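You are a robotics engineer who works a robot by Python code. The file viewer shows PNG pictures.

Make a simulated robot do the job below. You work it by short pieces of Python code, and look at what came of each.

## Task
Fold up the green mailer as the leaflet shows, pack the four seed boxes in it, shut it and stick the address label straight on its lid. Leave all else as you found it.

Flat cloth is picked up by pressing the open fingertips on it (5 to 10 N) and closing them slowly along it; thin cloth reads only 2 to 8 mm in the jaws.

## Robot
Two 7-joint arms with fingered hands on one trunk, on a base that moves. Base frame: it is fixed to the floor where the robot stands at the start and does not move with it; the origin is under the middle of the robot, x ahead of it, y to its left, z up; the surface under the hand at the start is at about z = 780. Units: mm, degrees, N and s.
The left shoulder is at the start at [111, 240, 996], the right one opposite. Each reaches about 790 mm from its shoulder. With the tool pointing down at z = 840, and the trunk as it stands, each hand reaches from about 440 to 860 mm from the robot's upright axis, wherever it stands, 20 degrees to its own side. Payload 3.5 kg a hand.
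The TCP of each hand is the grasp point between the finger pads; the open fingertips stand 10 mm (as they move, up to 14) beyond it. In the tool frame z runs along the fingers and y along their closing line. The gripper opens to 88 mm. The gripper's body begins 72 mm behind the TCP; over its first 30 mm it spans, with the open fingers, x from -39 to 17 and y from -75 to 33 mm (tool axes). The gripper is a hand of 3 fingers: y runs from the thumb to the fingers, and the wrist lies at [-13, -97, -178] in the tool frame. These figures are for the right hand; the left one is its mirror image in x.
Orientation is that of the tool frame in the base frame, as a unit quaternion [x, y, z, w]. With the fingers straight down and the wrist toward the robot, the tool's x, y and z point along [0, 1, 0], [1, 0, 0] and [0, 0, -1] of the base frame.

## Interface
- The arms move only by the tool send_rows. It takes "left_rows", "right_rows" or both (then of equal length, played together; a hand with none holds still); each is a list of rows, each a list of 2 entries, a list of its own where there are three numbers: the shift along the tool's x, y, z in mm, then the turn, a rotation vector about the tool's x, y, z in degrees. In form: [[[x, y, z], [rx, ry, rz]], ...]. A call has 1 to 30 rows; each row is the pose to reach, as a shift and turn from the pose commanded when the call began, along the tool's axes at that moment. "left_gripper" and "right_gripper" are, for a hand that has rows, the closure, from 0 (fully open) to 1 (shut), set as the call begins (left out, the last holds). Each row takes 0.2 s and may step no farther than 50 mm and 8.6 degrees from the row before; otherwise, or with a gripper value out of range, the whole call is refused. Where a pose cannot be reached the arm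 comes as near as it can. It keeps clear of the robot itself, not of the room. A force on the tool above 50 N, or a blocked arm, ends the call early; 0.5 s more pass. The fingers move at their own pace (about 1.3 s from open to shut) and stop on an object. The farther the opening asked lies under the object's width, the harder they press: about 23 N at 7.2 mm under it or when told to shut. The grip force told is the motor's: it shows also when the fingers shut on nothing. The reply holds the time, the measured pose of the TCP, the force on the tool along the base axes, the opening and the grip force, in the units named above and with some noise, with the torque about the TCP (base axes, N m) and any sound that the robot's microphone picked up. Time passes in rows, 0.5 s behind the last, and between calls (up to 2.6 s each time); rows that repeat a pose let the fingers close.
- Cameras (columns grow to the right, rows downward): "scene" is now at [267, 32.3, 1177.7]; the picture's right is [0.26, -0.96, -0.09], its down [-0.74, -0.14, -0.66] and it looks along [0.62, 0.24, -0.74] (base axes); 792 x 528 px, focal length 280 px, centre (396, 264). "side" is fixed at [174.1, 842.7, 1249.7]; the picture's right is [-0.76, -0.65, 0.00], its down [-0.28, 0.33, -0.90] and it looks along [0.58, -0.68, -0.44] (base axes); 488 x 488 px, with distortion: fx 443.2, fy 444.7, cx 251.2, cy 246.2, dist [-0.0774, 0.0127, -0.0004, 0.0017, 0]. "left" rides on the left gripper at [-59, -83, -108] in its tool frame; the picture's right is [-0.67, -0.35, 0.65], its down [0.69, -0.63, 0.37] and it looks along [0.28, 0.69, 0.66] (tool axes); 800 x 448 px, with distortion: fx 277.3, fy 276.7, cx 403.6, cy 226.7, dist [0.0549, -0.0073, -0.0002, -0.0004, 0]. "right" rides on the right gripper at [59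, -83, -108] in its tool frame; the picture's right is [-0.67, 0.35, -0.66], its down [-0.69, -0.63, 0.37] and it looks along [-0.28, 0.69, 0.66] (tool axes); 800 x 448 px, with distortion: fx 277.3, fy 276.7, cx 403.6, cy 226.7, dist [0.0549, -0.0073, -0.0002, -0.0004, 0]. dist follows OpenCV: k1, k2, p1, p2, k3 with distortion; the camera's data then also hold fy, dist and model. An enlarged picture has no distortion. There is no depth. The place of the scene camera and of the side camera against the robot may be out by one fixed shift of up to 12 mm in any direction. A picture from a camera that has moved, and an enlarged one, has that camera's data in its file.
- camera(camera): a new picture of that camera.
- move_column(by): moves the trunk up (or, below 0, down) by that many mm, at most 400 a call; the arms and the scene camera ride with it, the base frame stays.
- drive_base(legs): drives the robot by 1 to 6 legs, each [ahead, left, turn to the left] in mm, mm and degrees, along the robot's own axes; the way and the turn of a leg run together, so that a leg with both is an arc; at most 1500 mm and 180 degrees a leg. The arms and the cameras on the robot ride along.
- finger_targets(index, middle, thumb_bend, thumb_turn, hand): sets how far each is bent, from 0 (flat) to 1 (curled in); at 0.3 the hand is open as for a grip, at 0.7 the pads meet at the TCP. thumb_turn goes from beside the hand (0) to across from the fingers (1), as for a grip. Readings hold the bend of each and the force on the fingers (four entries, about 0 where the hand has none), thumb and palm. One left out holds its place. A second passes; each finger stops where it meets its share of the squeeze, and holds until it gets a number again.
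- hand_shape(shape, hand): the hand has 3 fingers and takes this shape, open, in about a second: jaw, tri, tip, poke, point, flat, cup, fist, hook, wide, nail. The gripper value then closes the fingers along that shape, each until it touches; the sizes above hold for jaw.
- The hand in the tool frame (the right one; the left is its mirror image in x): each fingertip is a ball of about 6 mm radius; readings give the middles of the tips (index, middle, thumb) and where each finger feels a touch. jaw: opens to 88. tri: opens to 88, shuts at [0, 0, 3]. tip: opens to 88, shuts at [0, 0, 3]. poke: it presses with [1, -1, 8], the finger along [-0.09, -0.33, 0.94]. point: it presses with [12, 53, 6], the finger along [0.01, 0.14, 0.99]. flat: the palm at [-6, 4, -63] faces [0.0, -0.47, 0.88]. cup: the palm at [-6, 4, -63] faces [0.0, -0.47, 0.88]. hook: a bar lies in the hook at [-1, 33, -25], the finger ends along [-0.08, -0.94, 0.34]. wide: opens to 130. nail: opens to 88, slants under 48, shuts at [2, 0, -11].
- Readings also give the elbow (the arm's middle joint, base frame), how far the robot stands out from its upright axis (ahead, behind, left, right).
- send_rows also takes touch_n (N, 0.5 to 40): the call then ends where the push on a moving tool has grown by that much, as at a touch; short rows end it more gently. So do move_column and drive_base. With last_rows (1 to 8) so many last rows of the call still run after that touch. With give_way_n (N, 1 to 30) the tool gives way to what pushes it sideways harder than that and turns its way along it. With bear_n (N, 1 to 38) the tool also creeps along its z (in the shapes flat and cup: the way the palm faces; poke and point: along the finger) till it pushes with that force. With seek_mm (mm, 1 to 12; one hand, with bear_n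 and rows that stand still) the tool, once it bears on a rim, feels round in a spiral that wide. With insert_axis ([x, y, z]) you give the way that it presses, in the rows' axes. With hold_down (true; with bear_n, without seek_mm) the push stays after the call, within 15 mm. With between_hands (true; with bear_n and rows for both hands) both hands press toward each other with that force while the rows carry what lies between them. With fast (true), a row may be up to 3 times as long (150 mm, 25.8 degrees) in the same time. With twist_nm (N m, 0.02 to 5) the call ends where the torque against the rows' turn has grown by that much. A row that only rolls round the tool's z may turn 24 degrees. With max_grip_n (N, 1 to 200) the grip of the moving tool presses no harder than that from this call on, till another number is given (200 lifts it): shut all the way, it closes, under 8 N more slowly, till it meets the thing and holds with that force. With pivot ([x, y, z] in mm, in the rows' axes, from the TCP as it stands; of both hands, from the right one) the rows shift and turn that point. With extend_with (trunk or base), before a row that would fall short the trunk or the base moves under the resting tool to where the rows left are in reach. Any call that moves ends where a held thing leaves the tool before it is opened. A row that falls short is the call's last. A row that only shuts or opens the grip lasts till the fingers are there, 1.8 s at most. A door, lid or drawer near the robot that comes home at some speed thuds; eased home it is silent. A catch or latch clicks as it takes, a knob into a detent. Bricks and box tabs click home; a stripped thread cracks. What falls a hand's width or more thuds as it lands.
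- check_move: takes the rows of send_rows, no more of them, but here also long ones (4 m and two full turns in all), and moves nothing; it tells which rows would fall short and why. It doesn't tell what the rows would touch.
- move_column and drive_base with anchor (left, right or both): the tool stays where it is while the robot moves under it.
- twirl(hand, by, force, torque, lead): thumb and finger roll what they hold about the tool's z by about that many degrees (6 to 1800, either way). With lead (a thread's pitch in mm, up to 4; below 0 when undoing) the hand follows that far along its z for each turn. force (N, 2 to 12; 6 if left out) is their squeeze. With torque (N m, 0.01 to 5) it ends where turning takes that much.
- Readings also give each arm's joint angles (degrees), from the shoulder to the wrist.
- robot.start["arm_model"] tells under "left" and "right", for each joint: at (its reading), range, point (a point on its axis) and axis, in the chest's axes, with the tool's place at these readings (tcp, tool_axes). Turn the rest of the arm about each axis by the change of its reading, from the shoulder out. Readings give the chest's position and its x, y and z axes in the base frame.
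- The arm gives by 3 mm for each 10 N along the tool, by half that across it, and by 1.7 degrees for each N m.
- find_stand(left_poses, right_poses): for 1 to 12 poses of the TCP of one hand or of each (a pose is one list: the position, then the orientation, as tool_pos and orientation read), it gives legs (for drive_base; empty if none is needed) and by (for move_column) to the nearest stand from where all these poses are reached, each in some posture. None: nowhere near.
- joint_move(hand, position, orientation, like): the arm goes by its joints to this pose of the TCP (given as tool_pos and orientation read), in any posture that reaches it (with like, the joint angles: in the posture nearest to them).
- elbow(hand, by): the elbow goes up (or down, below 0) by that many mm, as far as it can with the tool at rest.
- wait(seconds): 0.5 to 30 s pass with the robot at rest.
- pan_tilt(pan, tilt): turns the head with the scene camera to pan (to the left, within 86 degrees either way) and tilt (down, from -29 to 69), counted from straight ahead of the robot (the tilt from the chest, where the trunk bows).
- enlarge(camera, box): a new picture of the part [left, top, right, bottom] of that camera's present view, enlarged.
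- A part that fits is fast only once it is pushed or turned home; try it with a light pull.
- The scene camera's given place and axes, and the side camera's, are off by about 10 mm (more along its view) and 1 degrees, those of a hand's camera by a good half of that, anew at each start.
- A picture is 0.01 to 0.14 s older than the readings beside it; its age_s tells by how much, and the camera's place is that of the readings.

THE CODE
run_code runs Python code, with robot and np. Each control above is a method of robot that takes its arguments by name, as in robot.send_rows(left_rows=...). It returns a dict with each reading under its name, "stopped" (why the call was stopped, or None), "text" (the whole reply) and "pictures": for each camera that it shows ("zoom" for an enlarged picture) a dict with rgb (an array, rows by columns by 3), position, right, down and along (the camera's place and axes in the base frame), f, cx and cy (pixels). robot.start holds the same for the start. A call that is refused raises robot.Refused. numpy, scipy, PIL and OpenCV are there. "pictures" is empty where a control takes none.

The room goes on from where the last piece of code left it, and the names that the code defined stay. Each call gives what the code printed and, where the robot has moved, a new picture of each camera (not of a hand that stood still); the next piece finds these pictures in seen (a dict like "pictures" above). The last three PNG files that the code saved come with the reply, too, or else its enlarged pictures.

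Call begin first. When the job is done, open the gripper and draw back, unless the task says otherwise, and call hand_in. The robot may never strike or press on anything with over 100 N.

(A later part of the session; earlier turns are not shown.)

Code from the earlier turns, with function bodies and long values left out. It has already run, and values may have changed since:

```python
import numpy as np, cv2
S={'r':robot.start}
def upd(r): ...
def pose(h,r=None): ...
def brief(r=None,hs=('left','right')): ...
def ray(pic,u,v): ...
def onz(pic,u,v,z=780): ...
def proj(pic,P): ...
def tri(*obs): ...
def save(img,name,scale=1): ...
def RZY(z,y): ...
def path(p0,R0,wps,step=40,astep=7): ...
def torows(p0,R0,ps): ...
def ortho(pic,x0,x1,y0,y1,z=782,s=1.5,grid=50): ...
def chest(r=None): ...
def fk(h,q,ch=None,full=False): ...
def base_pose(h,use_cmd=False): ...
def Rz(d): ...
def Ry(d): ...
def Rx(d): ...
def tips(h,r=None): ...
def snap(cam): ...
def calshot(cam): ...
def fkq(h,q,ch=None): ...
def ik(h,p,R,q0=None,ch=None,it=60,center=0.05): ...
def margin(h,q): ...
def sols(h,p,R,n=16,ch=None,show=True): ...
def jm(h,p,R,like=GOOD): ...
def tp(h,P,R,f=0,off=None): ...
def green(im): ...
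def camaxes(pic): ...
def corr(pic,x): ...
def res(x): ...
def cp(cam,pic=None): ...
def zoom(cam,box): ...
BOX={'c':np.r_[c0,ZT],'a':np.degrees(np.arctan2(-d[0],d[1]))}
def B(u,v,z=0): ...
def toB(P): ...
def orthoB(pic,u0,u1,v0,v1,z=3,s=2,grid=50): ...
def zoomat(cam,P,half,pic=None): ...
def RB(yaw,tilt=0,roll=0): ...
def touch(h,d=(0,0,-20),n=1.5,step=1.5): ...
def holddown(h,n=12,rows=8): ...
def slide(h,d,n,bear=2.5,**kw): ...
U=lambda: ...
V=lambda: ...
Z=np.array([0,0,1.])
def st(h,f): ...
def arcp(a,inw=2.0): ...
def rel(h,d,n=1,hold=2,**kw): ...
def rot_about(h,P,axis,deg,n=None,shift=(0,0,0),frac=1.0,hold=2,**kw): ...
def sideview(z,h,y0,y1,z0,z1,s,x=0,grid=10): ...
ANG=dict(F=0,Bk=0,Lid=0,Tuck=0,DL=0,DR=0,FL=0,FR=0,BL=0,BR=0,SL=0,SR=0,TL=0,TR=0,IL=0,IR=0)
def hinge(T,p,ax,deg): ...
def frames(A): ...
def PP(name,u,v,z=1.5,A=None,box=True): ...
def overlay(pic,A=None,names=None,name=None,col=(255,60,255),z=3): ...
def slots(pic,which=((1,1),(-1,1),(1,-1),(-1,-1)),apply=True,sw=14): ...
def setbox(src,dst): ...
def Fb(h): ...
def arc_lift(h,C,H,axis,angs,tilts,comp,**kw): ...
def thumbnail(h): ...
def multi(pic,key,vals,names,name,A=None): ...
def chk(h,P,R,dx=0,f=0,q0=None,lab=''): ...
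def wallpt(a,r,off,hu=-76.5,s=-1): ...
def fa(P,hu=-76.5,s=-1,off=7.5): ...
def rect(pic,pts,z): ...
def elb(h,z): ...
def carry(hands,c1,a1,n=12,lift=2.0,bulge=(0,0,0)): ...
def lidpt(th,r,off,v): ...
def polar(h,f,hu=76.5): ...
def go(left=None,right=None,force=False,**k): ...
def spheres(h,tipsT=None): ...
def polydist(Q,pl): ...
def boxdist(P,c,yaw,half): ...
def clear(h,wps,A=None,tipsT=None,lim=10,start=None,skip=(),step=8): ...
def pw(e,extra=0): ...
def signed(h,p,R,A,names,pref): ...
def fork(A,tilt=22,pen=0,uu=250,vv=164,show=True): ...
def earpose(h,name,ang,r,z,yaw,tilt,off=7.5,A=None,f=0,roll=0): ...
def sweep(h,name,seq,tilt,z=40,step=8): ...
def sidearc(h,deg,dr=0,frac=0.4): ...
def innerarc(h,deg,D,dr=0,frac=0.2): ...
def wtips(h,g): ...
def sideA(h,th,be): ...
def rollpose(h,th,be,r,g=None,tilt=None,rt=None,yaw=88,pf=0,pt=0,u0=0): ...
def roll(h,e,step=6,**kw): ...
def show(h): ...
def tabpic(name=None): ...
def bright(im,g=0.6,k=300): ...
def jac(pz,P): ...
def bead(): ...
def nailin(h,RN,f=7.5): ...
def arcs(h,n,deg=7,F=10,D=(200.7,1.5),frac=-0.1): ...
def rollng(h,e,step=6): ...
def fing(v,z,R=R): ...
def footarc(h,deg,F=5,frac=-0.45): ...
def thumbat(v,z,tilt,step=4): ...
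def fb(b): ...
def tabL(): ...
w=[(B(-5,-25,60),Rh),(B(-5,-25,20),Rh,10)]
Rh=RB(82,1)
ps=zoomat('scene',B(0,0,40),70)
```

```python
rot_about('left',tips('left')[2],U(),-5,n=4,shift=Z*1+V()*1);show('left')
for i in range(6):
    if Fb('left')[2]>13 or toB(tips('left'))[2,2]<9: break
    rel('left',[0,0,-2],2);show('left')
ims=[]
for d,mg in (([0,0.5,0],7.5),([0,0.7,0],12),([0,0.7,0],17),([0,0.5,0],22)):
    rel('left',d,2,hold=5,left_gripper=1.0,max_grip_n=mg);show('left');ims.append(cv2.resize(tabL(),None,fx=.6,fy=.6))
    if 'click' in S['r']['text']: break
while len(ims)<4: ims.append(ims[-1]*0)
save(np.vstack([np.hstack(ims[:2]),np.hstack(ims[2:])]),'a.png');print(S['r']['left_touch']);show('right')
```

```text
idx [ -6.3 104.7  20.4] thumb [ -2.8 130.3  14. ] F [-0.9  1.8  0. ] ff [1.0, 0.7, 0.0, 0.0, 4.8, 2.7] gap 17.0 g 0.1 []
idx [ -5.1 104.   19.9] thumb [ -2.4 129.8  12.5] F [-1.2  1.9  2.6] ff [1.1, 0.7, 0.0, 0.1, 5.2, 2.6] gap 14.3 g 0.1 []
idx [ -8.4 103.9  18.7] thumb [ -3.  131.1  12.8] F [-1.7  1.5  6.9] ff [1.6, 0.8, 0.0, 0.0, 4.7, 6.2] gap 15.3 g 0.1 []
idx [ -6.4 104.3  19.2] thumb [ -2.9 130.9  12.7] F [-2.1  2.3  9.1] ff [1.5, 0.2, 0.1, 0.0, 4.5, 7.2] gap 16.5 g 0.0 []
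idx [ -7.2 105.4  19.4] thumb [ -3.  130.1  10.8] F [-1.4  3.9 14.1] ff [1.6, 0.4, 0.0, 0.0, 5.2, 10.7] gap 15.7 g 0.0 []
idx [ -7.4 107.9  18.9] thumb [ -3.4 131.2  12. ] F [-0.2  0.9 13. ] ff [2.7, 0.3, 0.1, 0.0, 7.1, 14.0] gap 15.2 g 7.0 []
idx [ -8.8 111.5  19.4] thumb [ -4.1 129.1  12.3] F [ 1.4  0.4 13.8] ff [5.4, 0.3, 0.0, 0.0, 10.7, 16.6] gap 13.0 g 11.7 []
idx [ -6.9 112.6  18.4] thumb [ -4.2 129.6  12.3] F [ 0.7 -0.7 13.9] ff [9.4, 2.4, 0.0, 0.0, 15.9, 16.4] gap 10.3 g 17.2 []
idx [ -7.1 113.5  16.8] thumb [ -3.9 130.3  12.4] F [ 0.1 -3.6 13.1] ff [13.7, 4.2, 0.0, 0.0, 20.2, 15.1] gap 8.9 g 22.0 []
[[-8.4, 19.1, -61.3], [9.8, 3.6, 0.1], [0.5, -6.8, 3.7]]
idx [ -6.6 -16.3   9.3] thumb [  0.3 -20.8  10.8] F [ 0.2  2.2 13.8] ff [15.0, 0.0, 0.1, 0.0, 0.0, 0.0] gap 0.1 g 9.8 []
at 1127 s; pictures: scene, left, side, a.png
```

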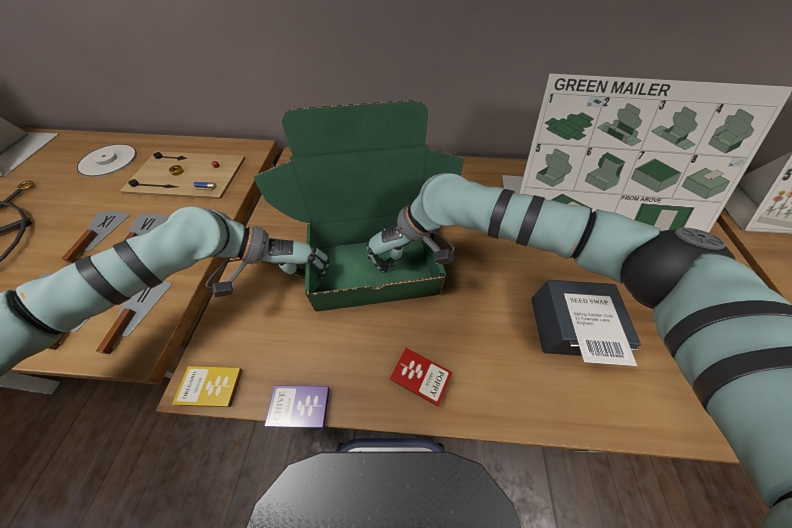

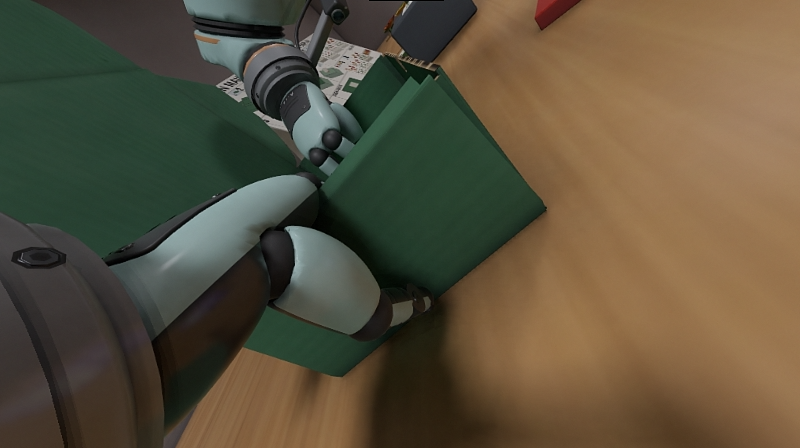

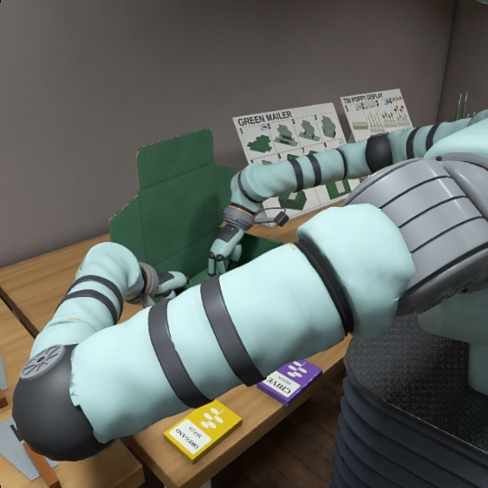

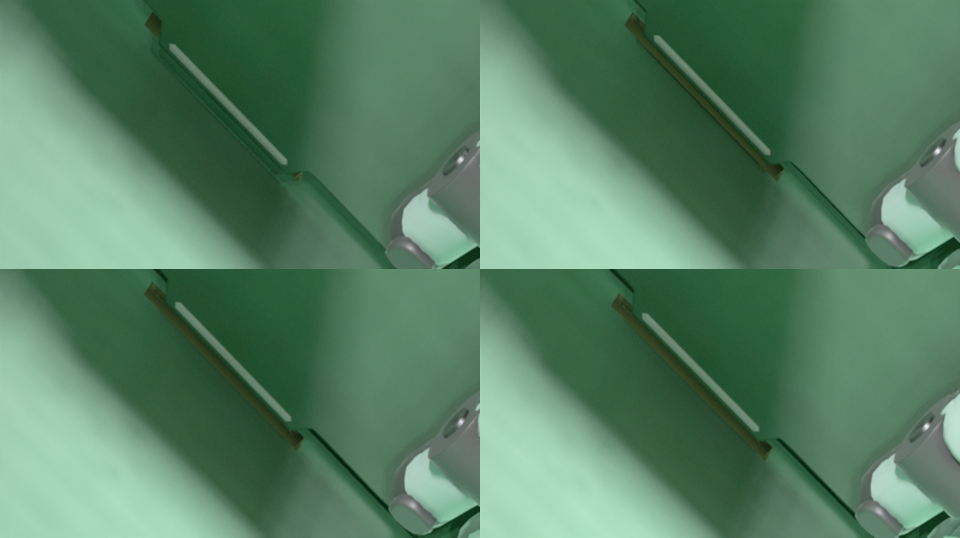

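```python
ims=[]
for d,mg in (([0,-0.7,-2],11),([0,0,-3],11),([0,0,-3],11),([0,0,-2],7)):
    rel('left',d,2,hold=4,left_gripper=1.0,max_grip_n=mg);show('left');ims.append(cv2.resize(tabL(),None,fx=.6,fy=.6))
    if 'click' in S['r']['text'] or Fb('left')[2]>36: break
while len(ims)<4: ims.append(ims[-1]*0)
save(np.vstack([np.hstack(ims[:2]),np.hstack(ims[2:])]),'a.png');print(S['r']['left_touch']);show('right')
```

```text
idx [ -5.5 114.7  17.8] thumb [ -1.1 132.   11.9] F [-1.9 -1.2 19. ] ff [9.2, 0.8, 0.0, 0.0, 13.5, 17.2] gap 9.8 g 12.1 []
idx [ -5.4 114.8  17.3] thumb [ -1.  132.1  11.4] F [-2.6 -0.3 20.1] ff [8.8, 0.9, 0.0, 0.0, 14.2, 17.4] gap 10.8 g 11.1 []
idx [ -6.8 112.3  16.1] thumb [ -2.  130.8   9.6] F [-2.7  0.9 26.9] ff [9.9, 0.8, 0.1, 0.1, 15.2, 20.5] gap 11.2 g 11.3 []
idx [ -7.7 112.   14.3] thumb [ -2.  130.6   8.9] F [-1.   0.7 31.4] ff [9.3, 0.0, 0.1, 0.1, 11.7, 24.3] gap 11.3 g 7.2 []
[[-7.9, 18.8, -60.9], None, [0.1, -8.3, 2.9]]
idx [ -6.8 -16.2   9.2] thumb [  0.1 -20.8  10.7] F [ 1.7  0.6 15.4] ff [15.8, 0.1, 0.0, 0.0, 0.0, 0.1] gap 0.1 g 10.0 []
at 1132 s; pictures: scene, side, a.png
```

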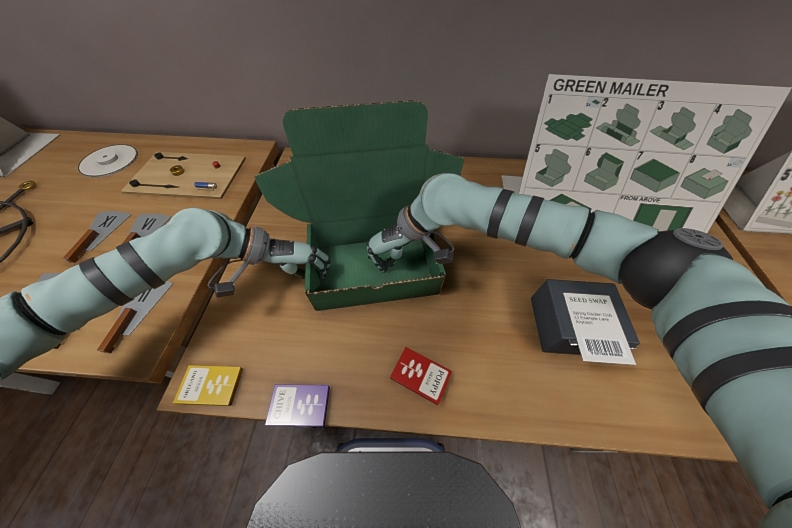

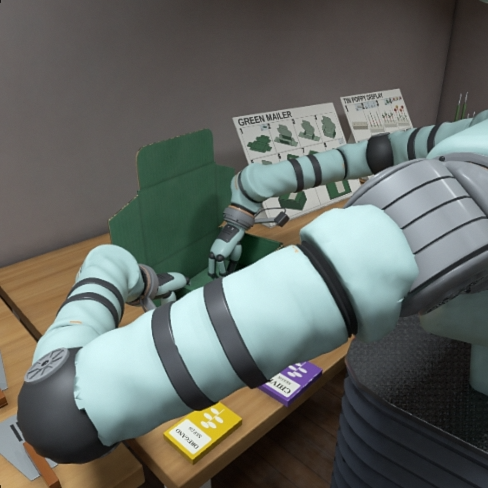

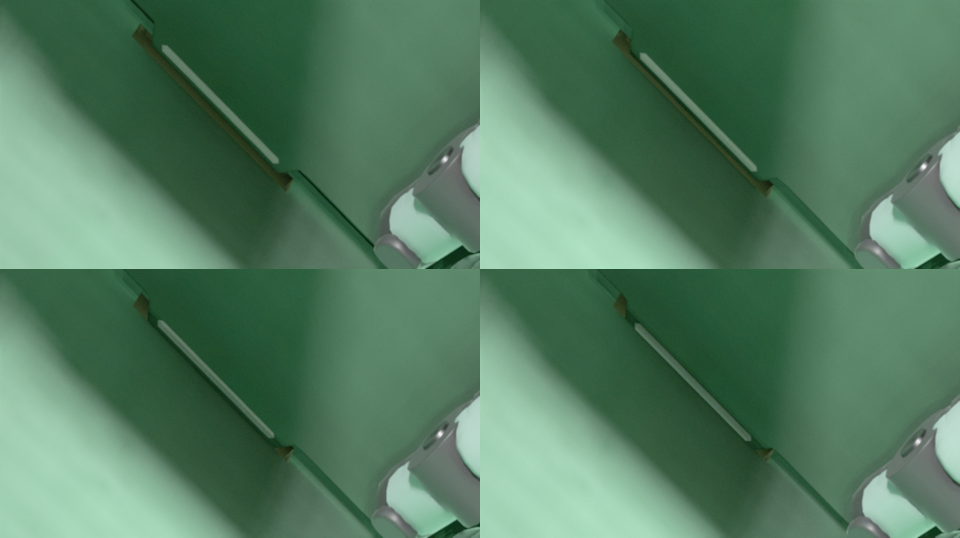

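```python
ims=[]
for d,mg in (([0,-0.5,0],14),([0,0,0],19),([0,0,0],23),([0,0,-2],23)):
    rel('left',d,2,hold=4,left_gripper=1.0,max_grip_n=mg);show('left');ims.append(cv2.resize(tabL(),None,fx=.6,fy=.6))
    if 'click' in S['r']['text'] or Fb('left')[2]>38: break
while len(ims)<4: ims.append(ims[-1]*0)
save(np.vstack([np.hstack(ims[:2]),np.hstack(ims[2:])]),'a.png');print(S['r']['left_touch']);show('right')
```

```text
idx [ -6.5 113.1  15.3] thumb [ -2.1 130.5   8.9] F [-0.1  3.1 31. ] ff [12.1, 1.2, 0.0, 0.0, 17.2, 25.0] gap 11.4 g 13.7 ['heard: click, click']
[[-7.8, 19.0, -61.3], [9.2, 2.7, -0.4], [0.6, -8.0, 2.5]]
idx [ -6.8 -16.3   9.3] thumb [  0.3 -20.1  11.3] F [ 0.9  0.5 14.5] ff [13.3, 0.0, 0.0, 0.0, 15.7, 0.0] gap 0.1 g 10.7 ['heard: click, click']
at 1133 s; pictures: scene, side, a.png
```

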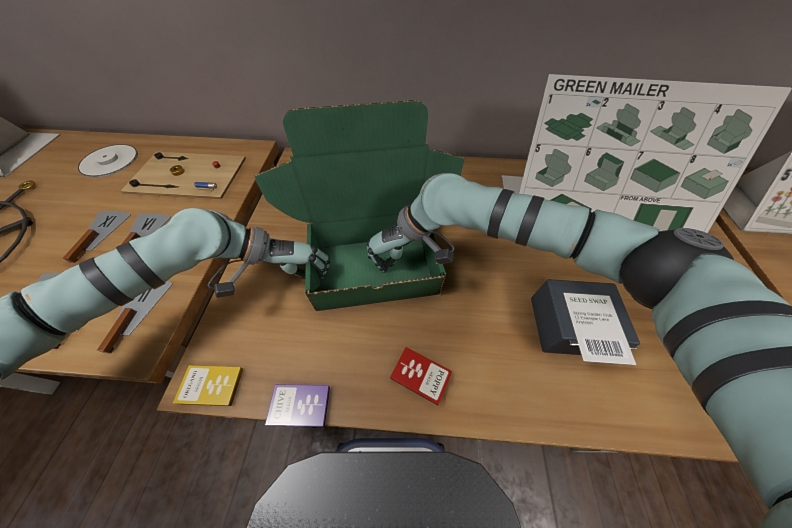

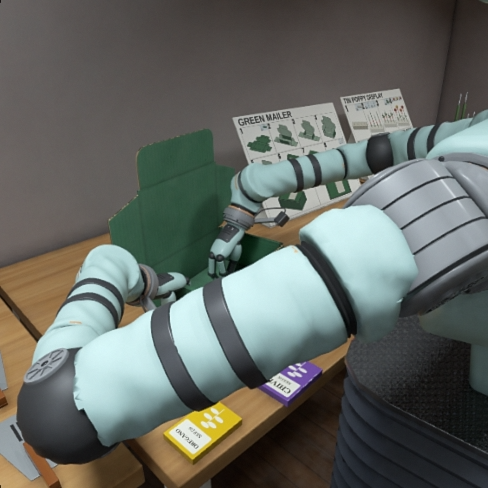

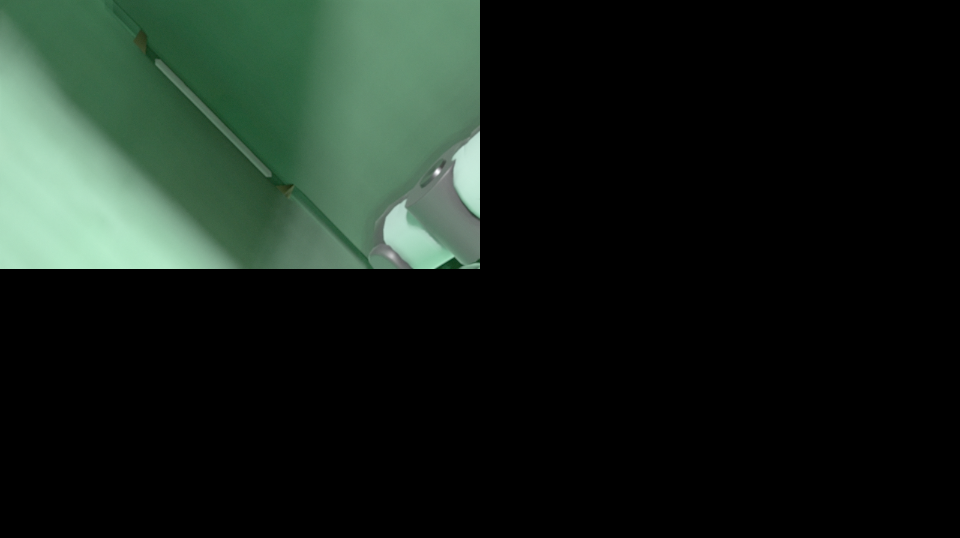

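```python
rel('left',[0,0,-2],2,hold=4);show('left')
upd(robot.wait(seconds=3));ims=[tabL()]
rel('left',[0,-1,8],3,hold=1);show('left')
rel('left',[0,0,4],2,hold=3,left_gripper=0.8);show('left')
rel('left',[0,-2,30],5);show('left')
rel('left',[0,0,70],5);ims.append(tabL())
save(np.vstack(ims),'a.png')
ANG.update(SL=90,TL=90,IL=90,FL=90,BL=90)
rel('right',[0,0,40],4);rel('right',[0,0,70],4)
go(left=[(B(-30,230,190),RB(-70,5))],right=[(B(-30,-200,190),RB(65,5))],step=25,quiet=True)
ps=zoomat('scene',B(0,0,40),70);overlay(ps,name='b.png',names=['SL','SR','F','Bk','floor']);save(bright(ps['rgb']),'c.png')
```

```text
idx [ -6.5 113.1  15.2] thumb [ -2.1 130.5   8.8] F [-1.3  3.  34.4] ff [13.0, 1.4, 0.1, 0.0, 17.5, 28.4] gap 11.7 g 14.0 []
idx [ -6.2 112.9  15.7] thumb [ -1.8 130.3   9.3] F [-3.1  6.  15.2] ff [9.7, 1.0, 0.0, 0.0, 16.8, 15.9] gap 11.4 g 13.9 []
idx [-5.1 93.  19.2] thumb [ -1.7 133.9   8. ] F [1.7 1.  9. ] ff [0.2, 0.1, 0.1, 0.0, 4.8, 4.9] gap 27.9 g 0.0 []
idx [-6.9 95.4 44.4] thumb [ -3.8 133.2  34. ] F [-0.4  1.1 -0.4] ff [0.0, 0.0, 0.0, 0.1, 0.1, 0.1] gap 27.8 g 0.1 []
at 1149 s; pictures: scene, right, left, side, a.png, b.png, c.png
```

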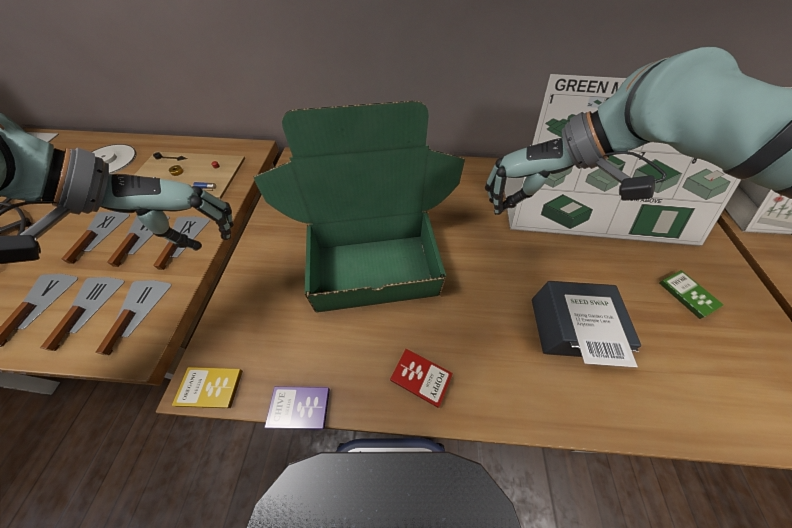

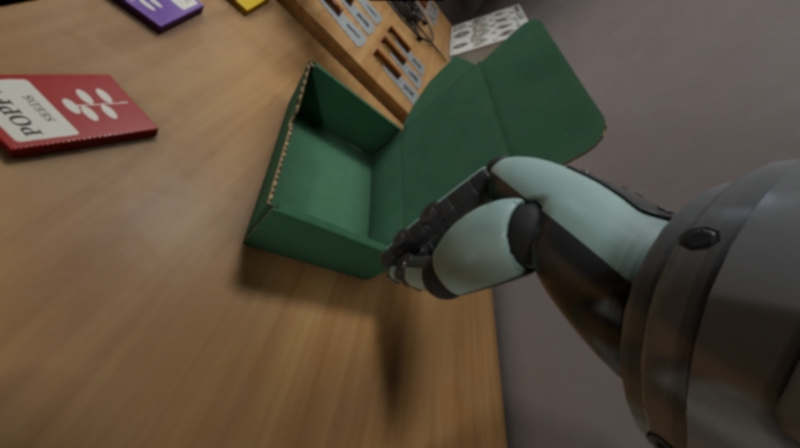

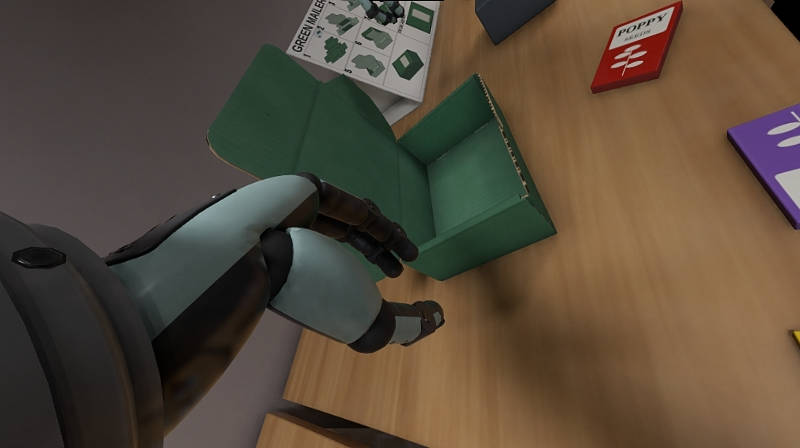

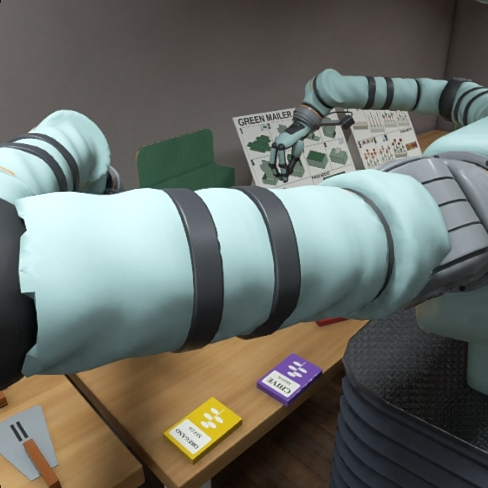

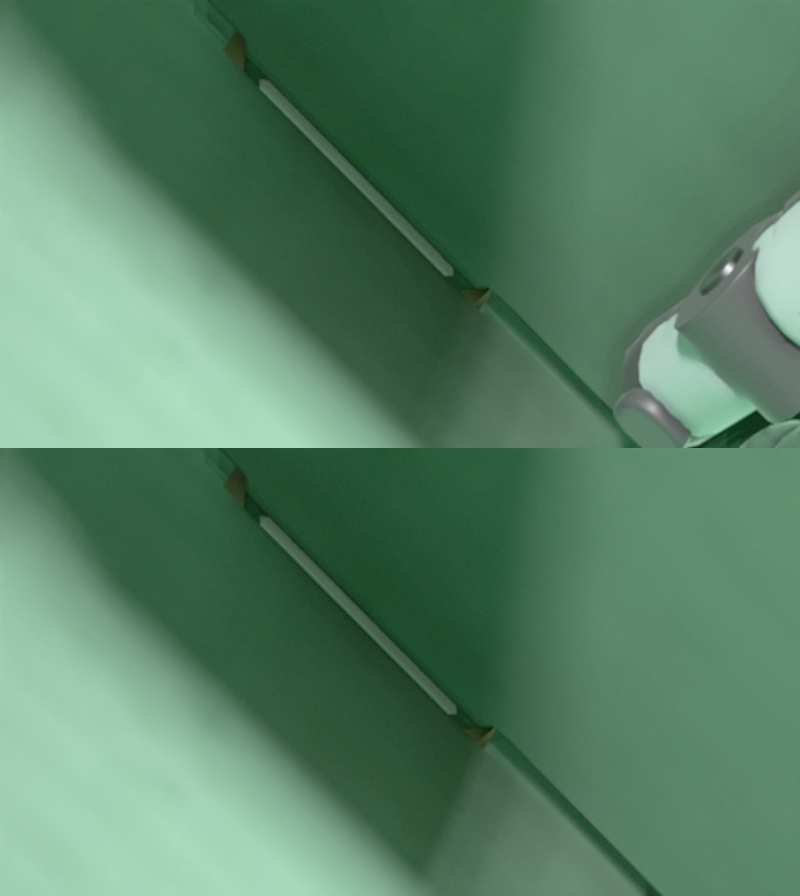

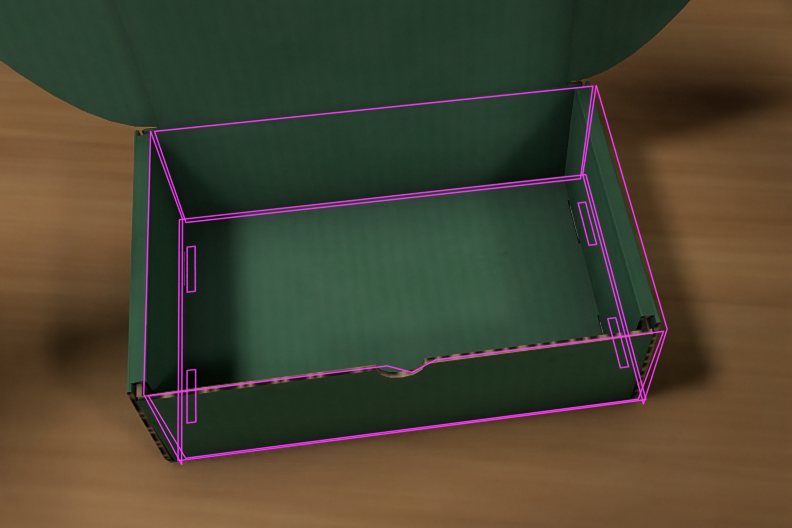

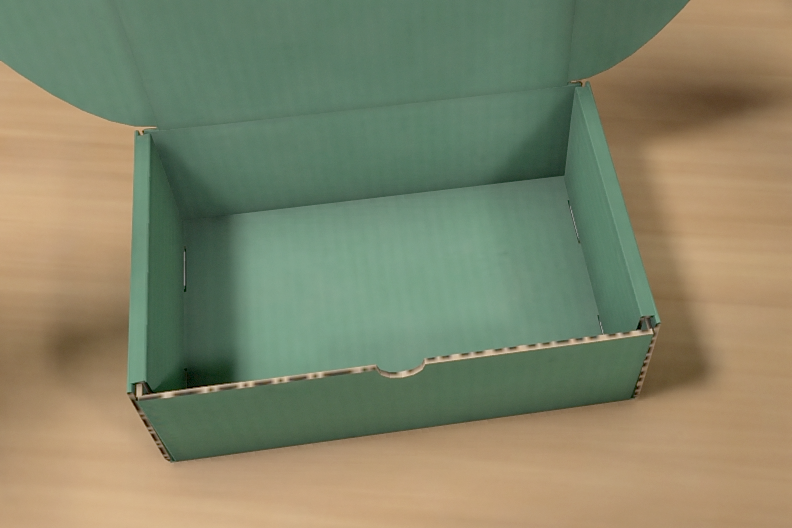

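```python
import inspect
print(BOX, ANG)
BOX['c']=B(0,4.5,0)
ps=cp('scene',snap('scene')); pd=cp('side',snap('side'))
save(ps['rgb'],'a.png',2); save(pd['rgb'],'b.png',2)
```

```text
{'c': array([702.5, 307.7, 779. ]), 'a': np.float64(7.909098065126907)} {'F': 87, 'Bk': 88, 'Lid': 2, 'Tuck': 0, 'DL': 1, 'DR': 0, 'FL': 90, 'FR': 90, 'BL': 90, 'BR': 90, 'SL': 90, 'SR': 90, 'TL': 90, 'TR': 90, 'IL': 90, 'IR': 90}
at 1149 s; pictures: a.png, b.png
```

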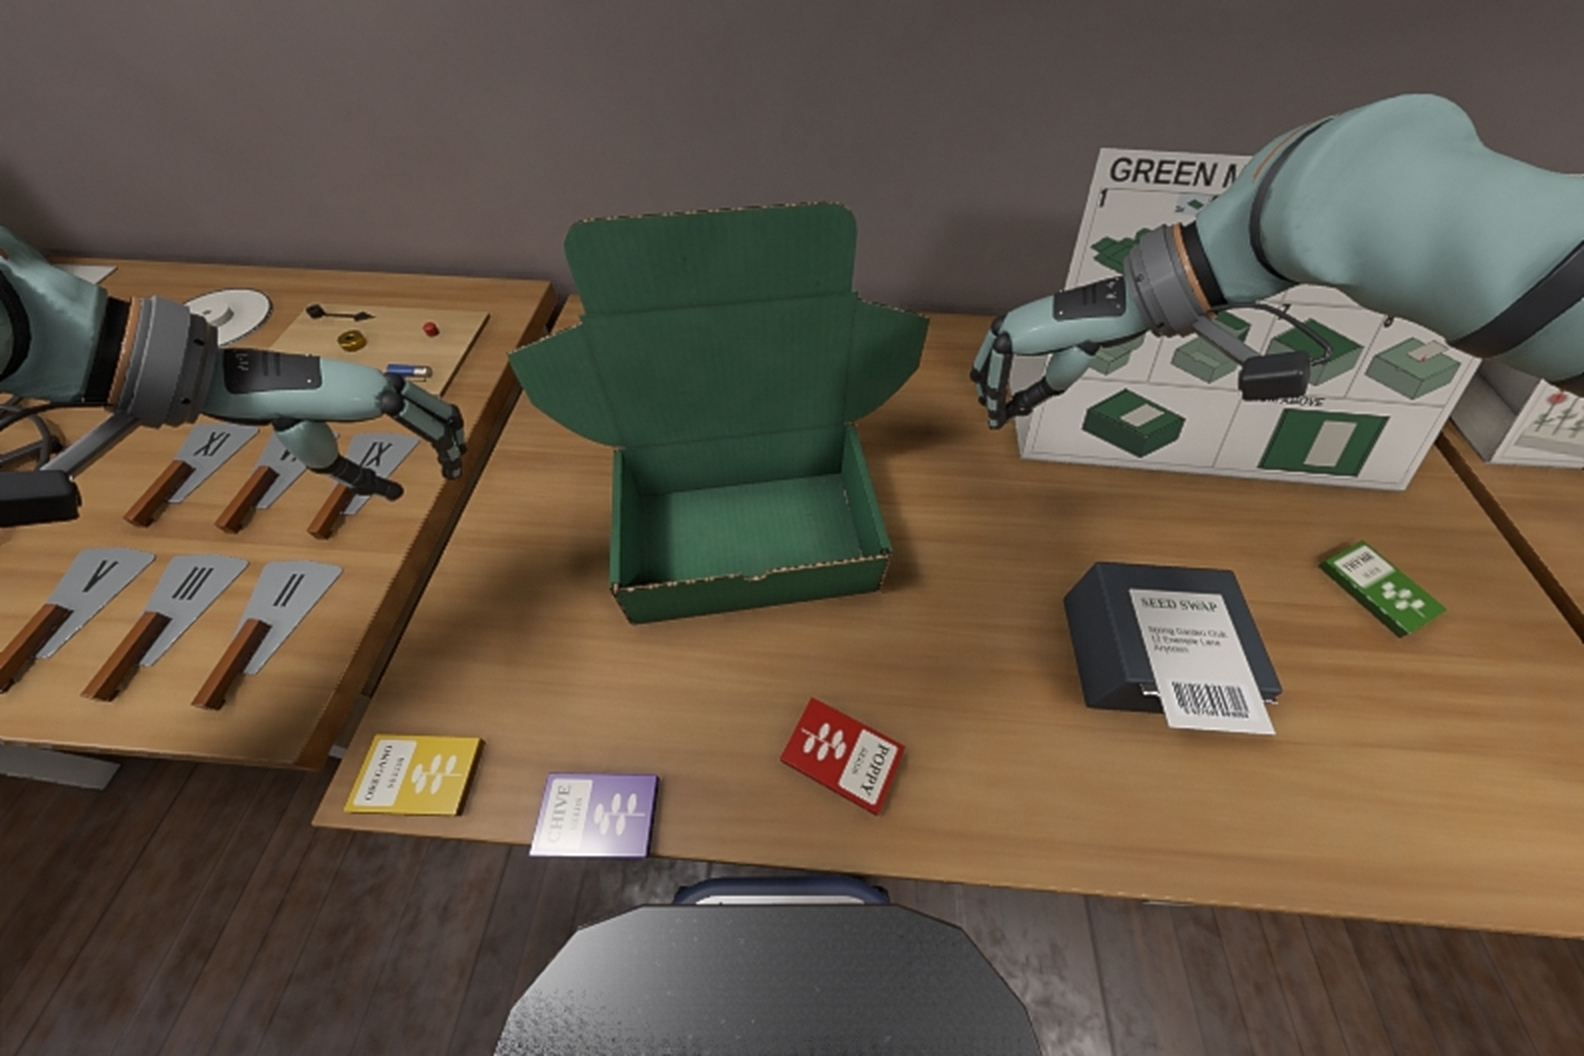

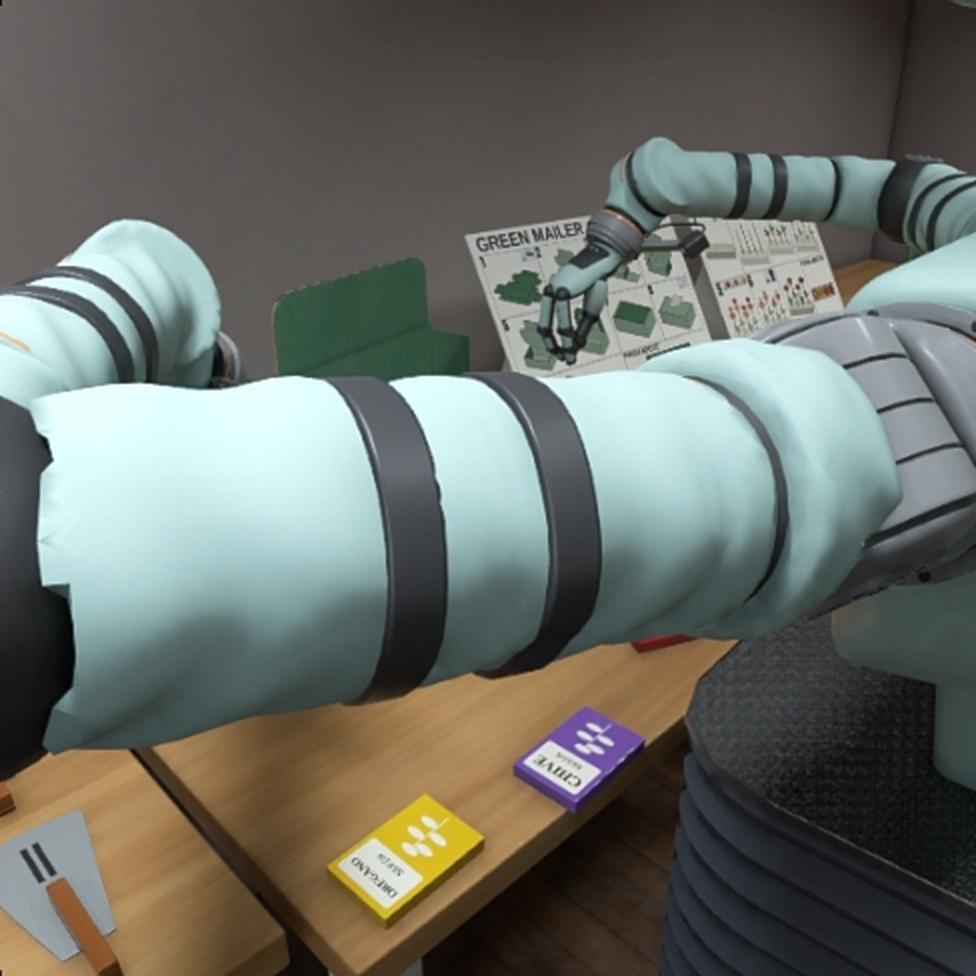

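```python
z=zoom('scene',[240,90,480,330])
overlay(z,name='a.png')
im=ortho(ps,380,720,150,660,z=790,s=2)
print(type(im))
try: save(im,'b.png')
except Exception as e: print(e)
im=ortho(ps,480,760,-400,50,z=790,s=2)
try: save(im,'c.png')
except Exception as e: print(e)
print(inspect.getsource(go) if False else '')
```

```text
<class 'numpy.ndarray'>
at 1149 s; pictures: a.png, b.png, c.png
```

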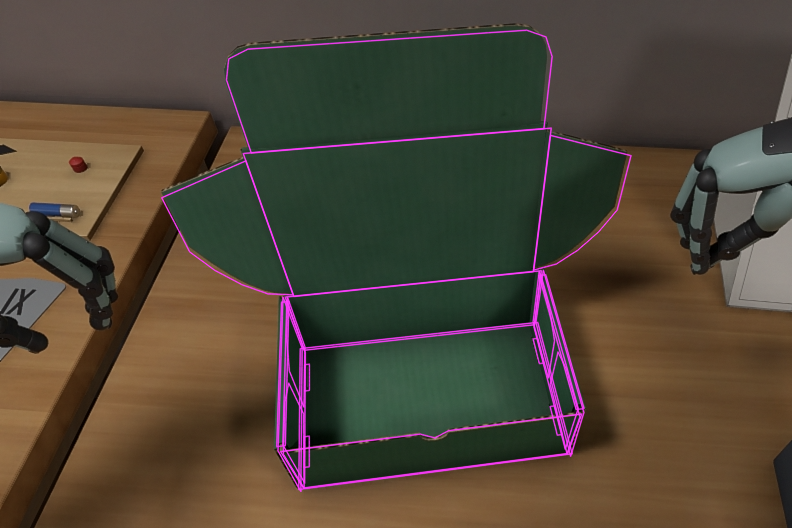

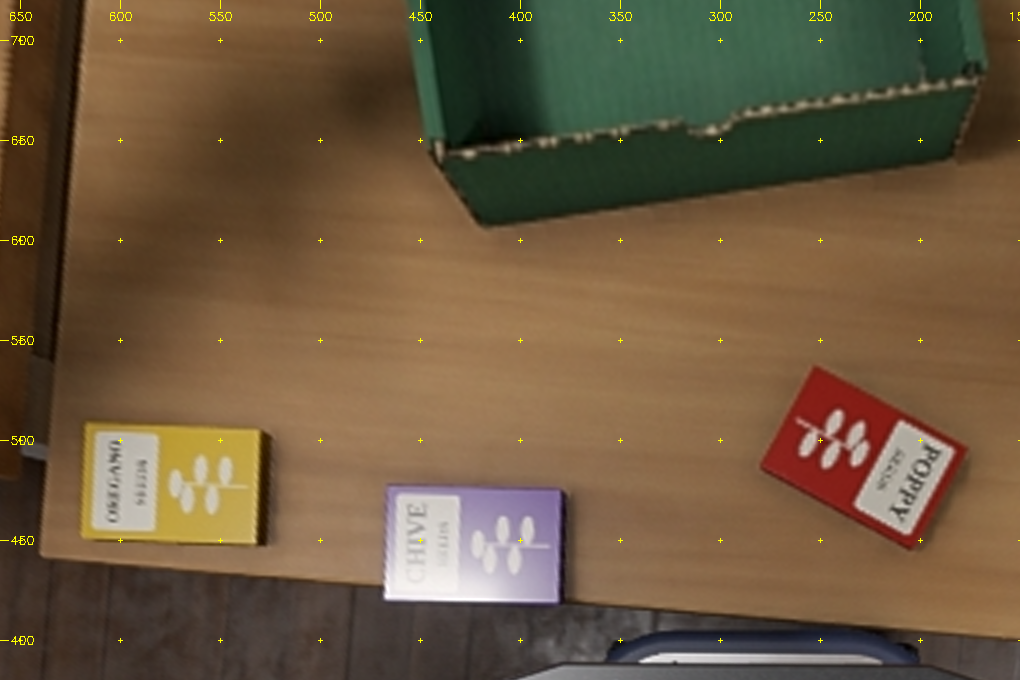

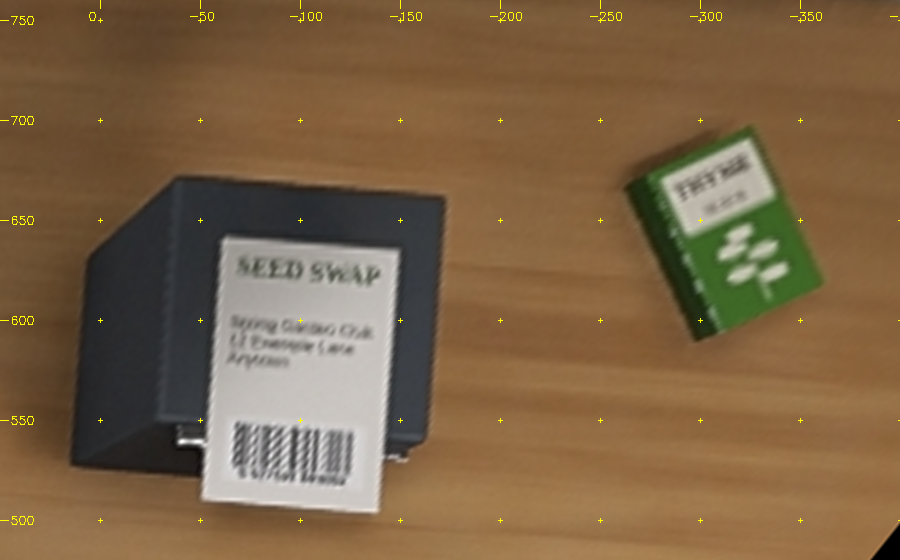

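```python
SEED={'chive':(np.array([447.9,423.5]),88.8),'oregano':(np.array([478.1,574.6]),87.4),'poppy':(np.array([491.3,228.1]),61.7),'thyme':(np.array([645,-318.]),25.)}
r=robot.drive_base(legs=[[-170,0,0]]); upd(r); print(r['text'][:1500])
def RW(yaw,tilt=0,roll=0): return RB(yaw-BOX['a'],tilt,roll)
for k,(c,a) in SEED.items():
    if k!='thyme':
        chk('left',np.r_[c,793],RW(a-90),lab=k)
chk('left',B(5,47,18),RB(0),lab='place L')
chk('left',B(5,-47,18),RB(0),lab='place R')
chk('right',B(5,-47,18),RB(0),lab='place R right')
```

```text
time_s: 1150.9
left_tool_pos: [471.5, 532.9, 970.0]
left_orientation: [0.969, 0.243, 0.011, 0.045]
left_wrist_force: [0.5, -0.8, -0.2]
left_wrist_torque: [-0.01, 0.02, 0.01]
left_finger_gap: 27.8
left_grip_force: 0.2
left_shape: wide
left_bend: [0.58, 0.58, 0.57, 1.0]
left_finger forces: [0.0, 0.0, 0.0, 0.0, 0.0, 0.0]
left_fingertips: [[-5.6, 19.4, 3.0], [8.7, 18.6, 3.4], [-1.1, -19.7, 2.1]]
left_joint angles: [54.7, 95.4, -40.7, 121.1, 129.3, -55.2, -11.6]
left_elbow: [196.5, 811.1, 1155.1]
right_tool_pos: [532.9, 108.9, 969.5]
right_orientation: [0.147, 0.988, 0.046, 0.005]
right_wrist_force: [0.0, 0.3, -0.8]
right_wrist_torque: [-0.01, 0.0, -0.03]
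right_finger_gap: 0.1
right_grip_force: 10.4
right_shape: wide
right_bend: [0.71, 0.72, 0.72, 1.0]
right_finger forces: [0.1, 0.1, 0.1, 0.1, 0.1, 0.0]
right_fingertips: [[5.9, 1.1, 2.8], [-9.8, 0.4, 3.6], [-1.0, -2.4, 1.0]]
right_joint angles: [76.1, 75.0, -57.4, 104.8, 131.3, -64.6, -15.2]
right_elbow: [293.1, -189.8, 1127.4]
trunk travel left (down, up): [-190.0, 264.0]
robot x, y, heading: [26.0, 287.5, -0.1]
stands out: [544.0, 251.0, 595.0, 540.0]
chest position: [52.5, 287.6, 1111.2]
chest axes: [[0.9824, -0.0066, -0.1865], [0.0067, 1.0, -0.0003], [0.1865, -0.0009, 0.9825]]
head pan, tilt: [0.1, 45.1]
chive [  34.   45.  -45.  135.   53. -116.  105.] err 0 mg 9 elb [237. 707. 906.] wr [332. 444. 974.] cam [344. 372. 904.]
oregano [ 21.  74. -31. 129.  54. -73.  79.] err 0 mg 15 elb [ 169.  806. 1015.] wr [363. 598. 974.] cam [373. 526. 904.]
poppy [ 59.  25. -61. 108.  54. -96.  84.] err 0 mg 36 elb [345. 579. 931.] wr [398. 299. 974.] cam [376. 230. 904.]
place L [ 68.  23. -48.  68.  50. -88.  85.] err 0 mg 46 elb [375. 560. 972.] wr [583. 361. 978.] cam [606. 292. 908.]
place R [ 79.   8. -54.  45.  49. -81.  86.] err 0 mg 31 elb [ 386.  463. 1005.] wr [596. 268. 978.] cam [619. 199. 908.]
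place R right [ 76.  15. -51.  48.  54. -68.  59.] err 0 mg 38 elb [ 388.   65. 1001.] wr [619. 234. 978.] cam [623. 307. 908.]
at 1151 s; pictures: scene, right, left, side
```

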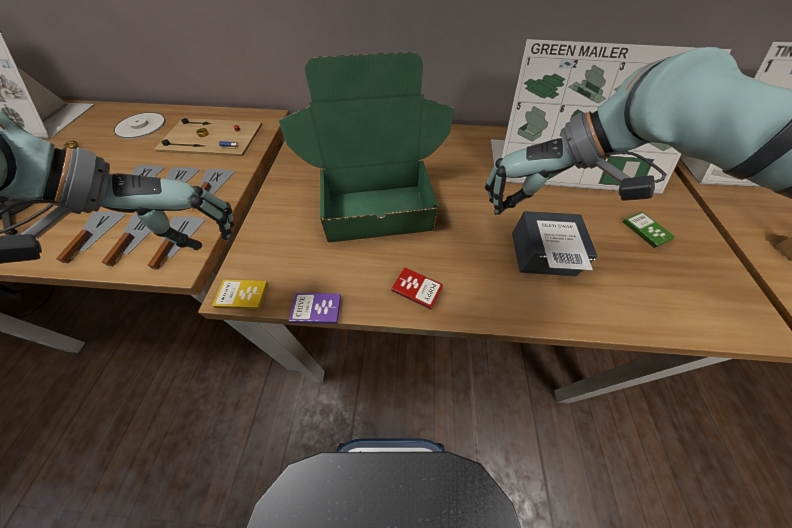

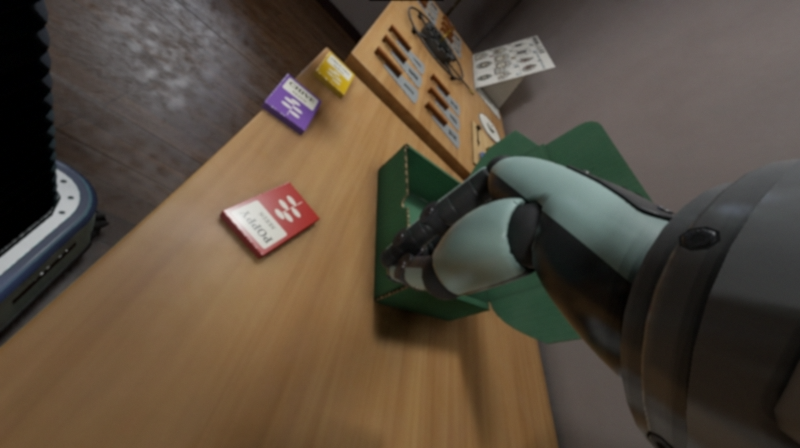

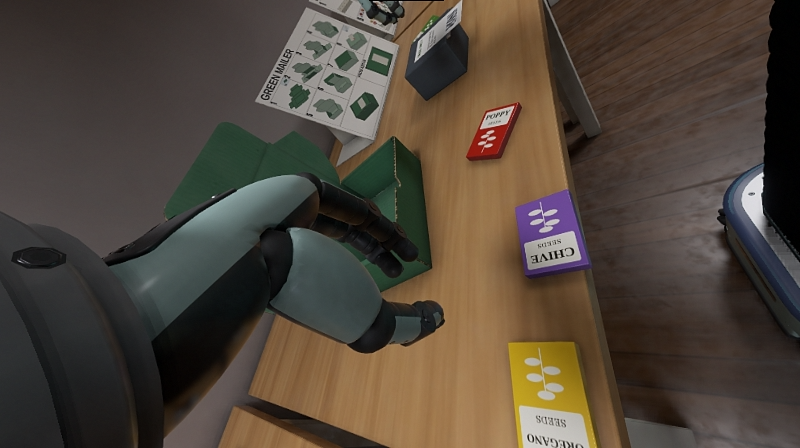

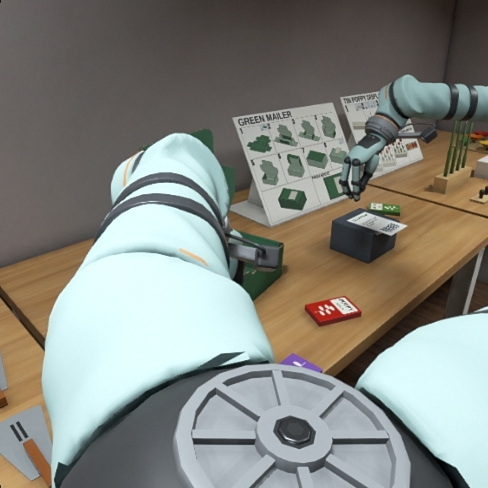

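```python
r=robot.drive_base(legs=[[-50,0,0]]); upd(r)
p,R=pose('right')
go(right=[(np.array([440,-70,1000.]),RW(50,5))],step=40,astep=8)
r=robot.hand_shape(shape='jaw',hand='left'); upd(r)
c,a=SEED['chive']
chk('left',np.r_[c,793],RW(a-90),lab='chive')
go(left=[(np.r_[c,900],RW(a-90))],step=40,astep=8,left_gripper=0.12,max_grip_n=8,hold=3)
show('left'); print(S['r']['left_finger_gap'],S['r']['left_fingertips'],S['r']['left_elbow'],S['r']['left_joint angles'])
pl=cp('left',snap('left'))
save(ortho(pl,380,560,340,660,z=790,s=3),'a.png')
ps=cp('scene',snap('scene'))
save(ortho(ps,380,560,340,660,z=790,s=3),'b.png')
```

```text
t 1154.0 stopped: None
  right p [440.9, -70.2, 999.3] z [0.06, 0.07, -1.0] y [0.64, 0.76, 0.09] F [-0.9, -0.3, -0.1] gap 0.1 g 10.2 ff [0.0, 0.1, 0.0, 0.1, 0.0, 0.1]
chive [  37.   46.  -46.  131.   54. -112.  103.] err 0 mg 13 elb [204. 706. 917.] wr [306. 443. 973.] cam [318. 372. 904.]
t 1157.9 stopped: None
  left p [450.2, 423.8, 899.5] z [-0.0, -0.01, -1.0] y [1.0, -0.02, 0.0] F [0.3, -0.3, 0.2] gap 78.5 g 0.0 ff [0.0, 0.0, 0.0, 0.0, 0.0, 0.0]
idx [-189.6  133.7  117.8] thumb [-278.7  153.2  118.8] F [ 0.3 -0.3  0.2] ff [0.0, 0.0, 0.0, 0.0, 0.0, 0.0] gap 78.5 g 0.0 []
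78.5 [[-4.3, 45.6, 2.7], [8.5, 45.0, 2.8], [0.7, -45.5, 1.7]] [290.6, 718.4, 1083.2] [74.5, 61.7, -64.0, 129.9, 77.8, -103.0, 116.0]
at 1158 s; pictures: scene, right, left, side, a.png, b.png
```

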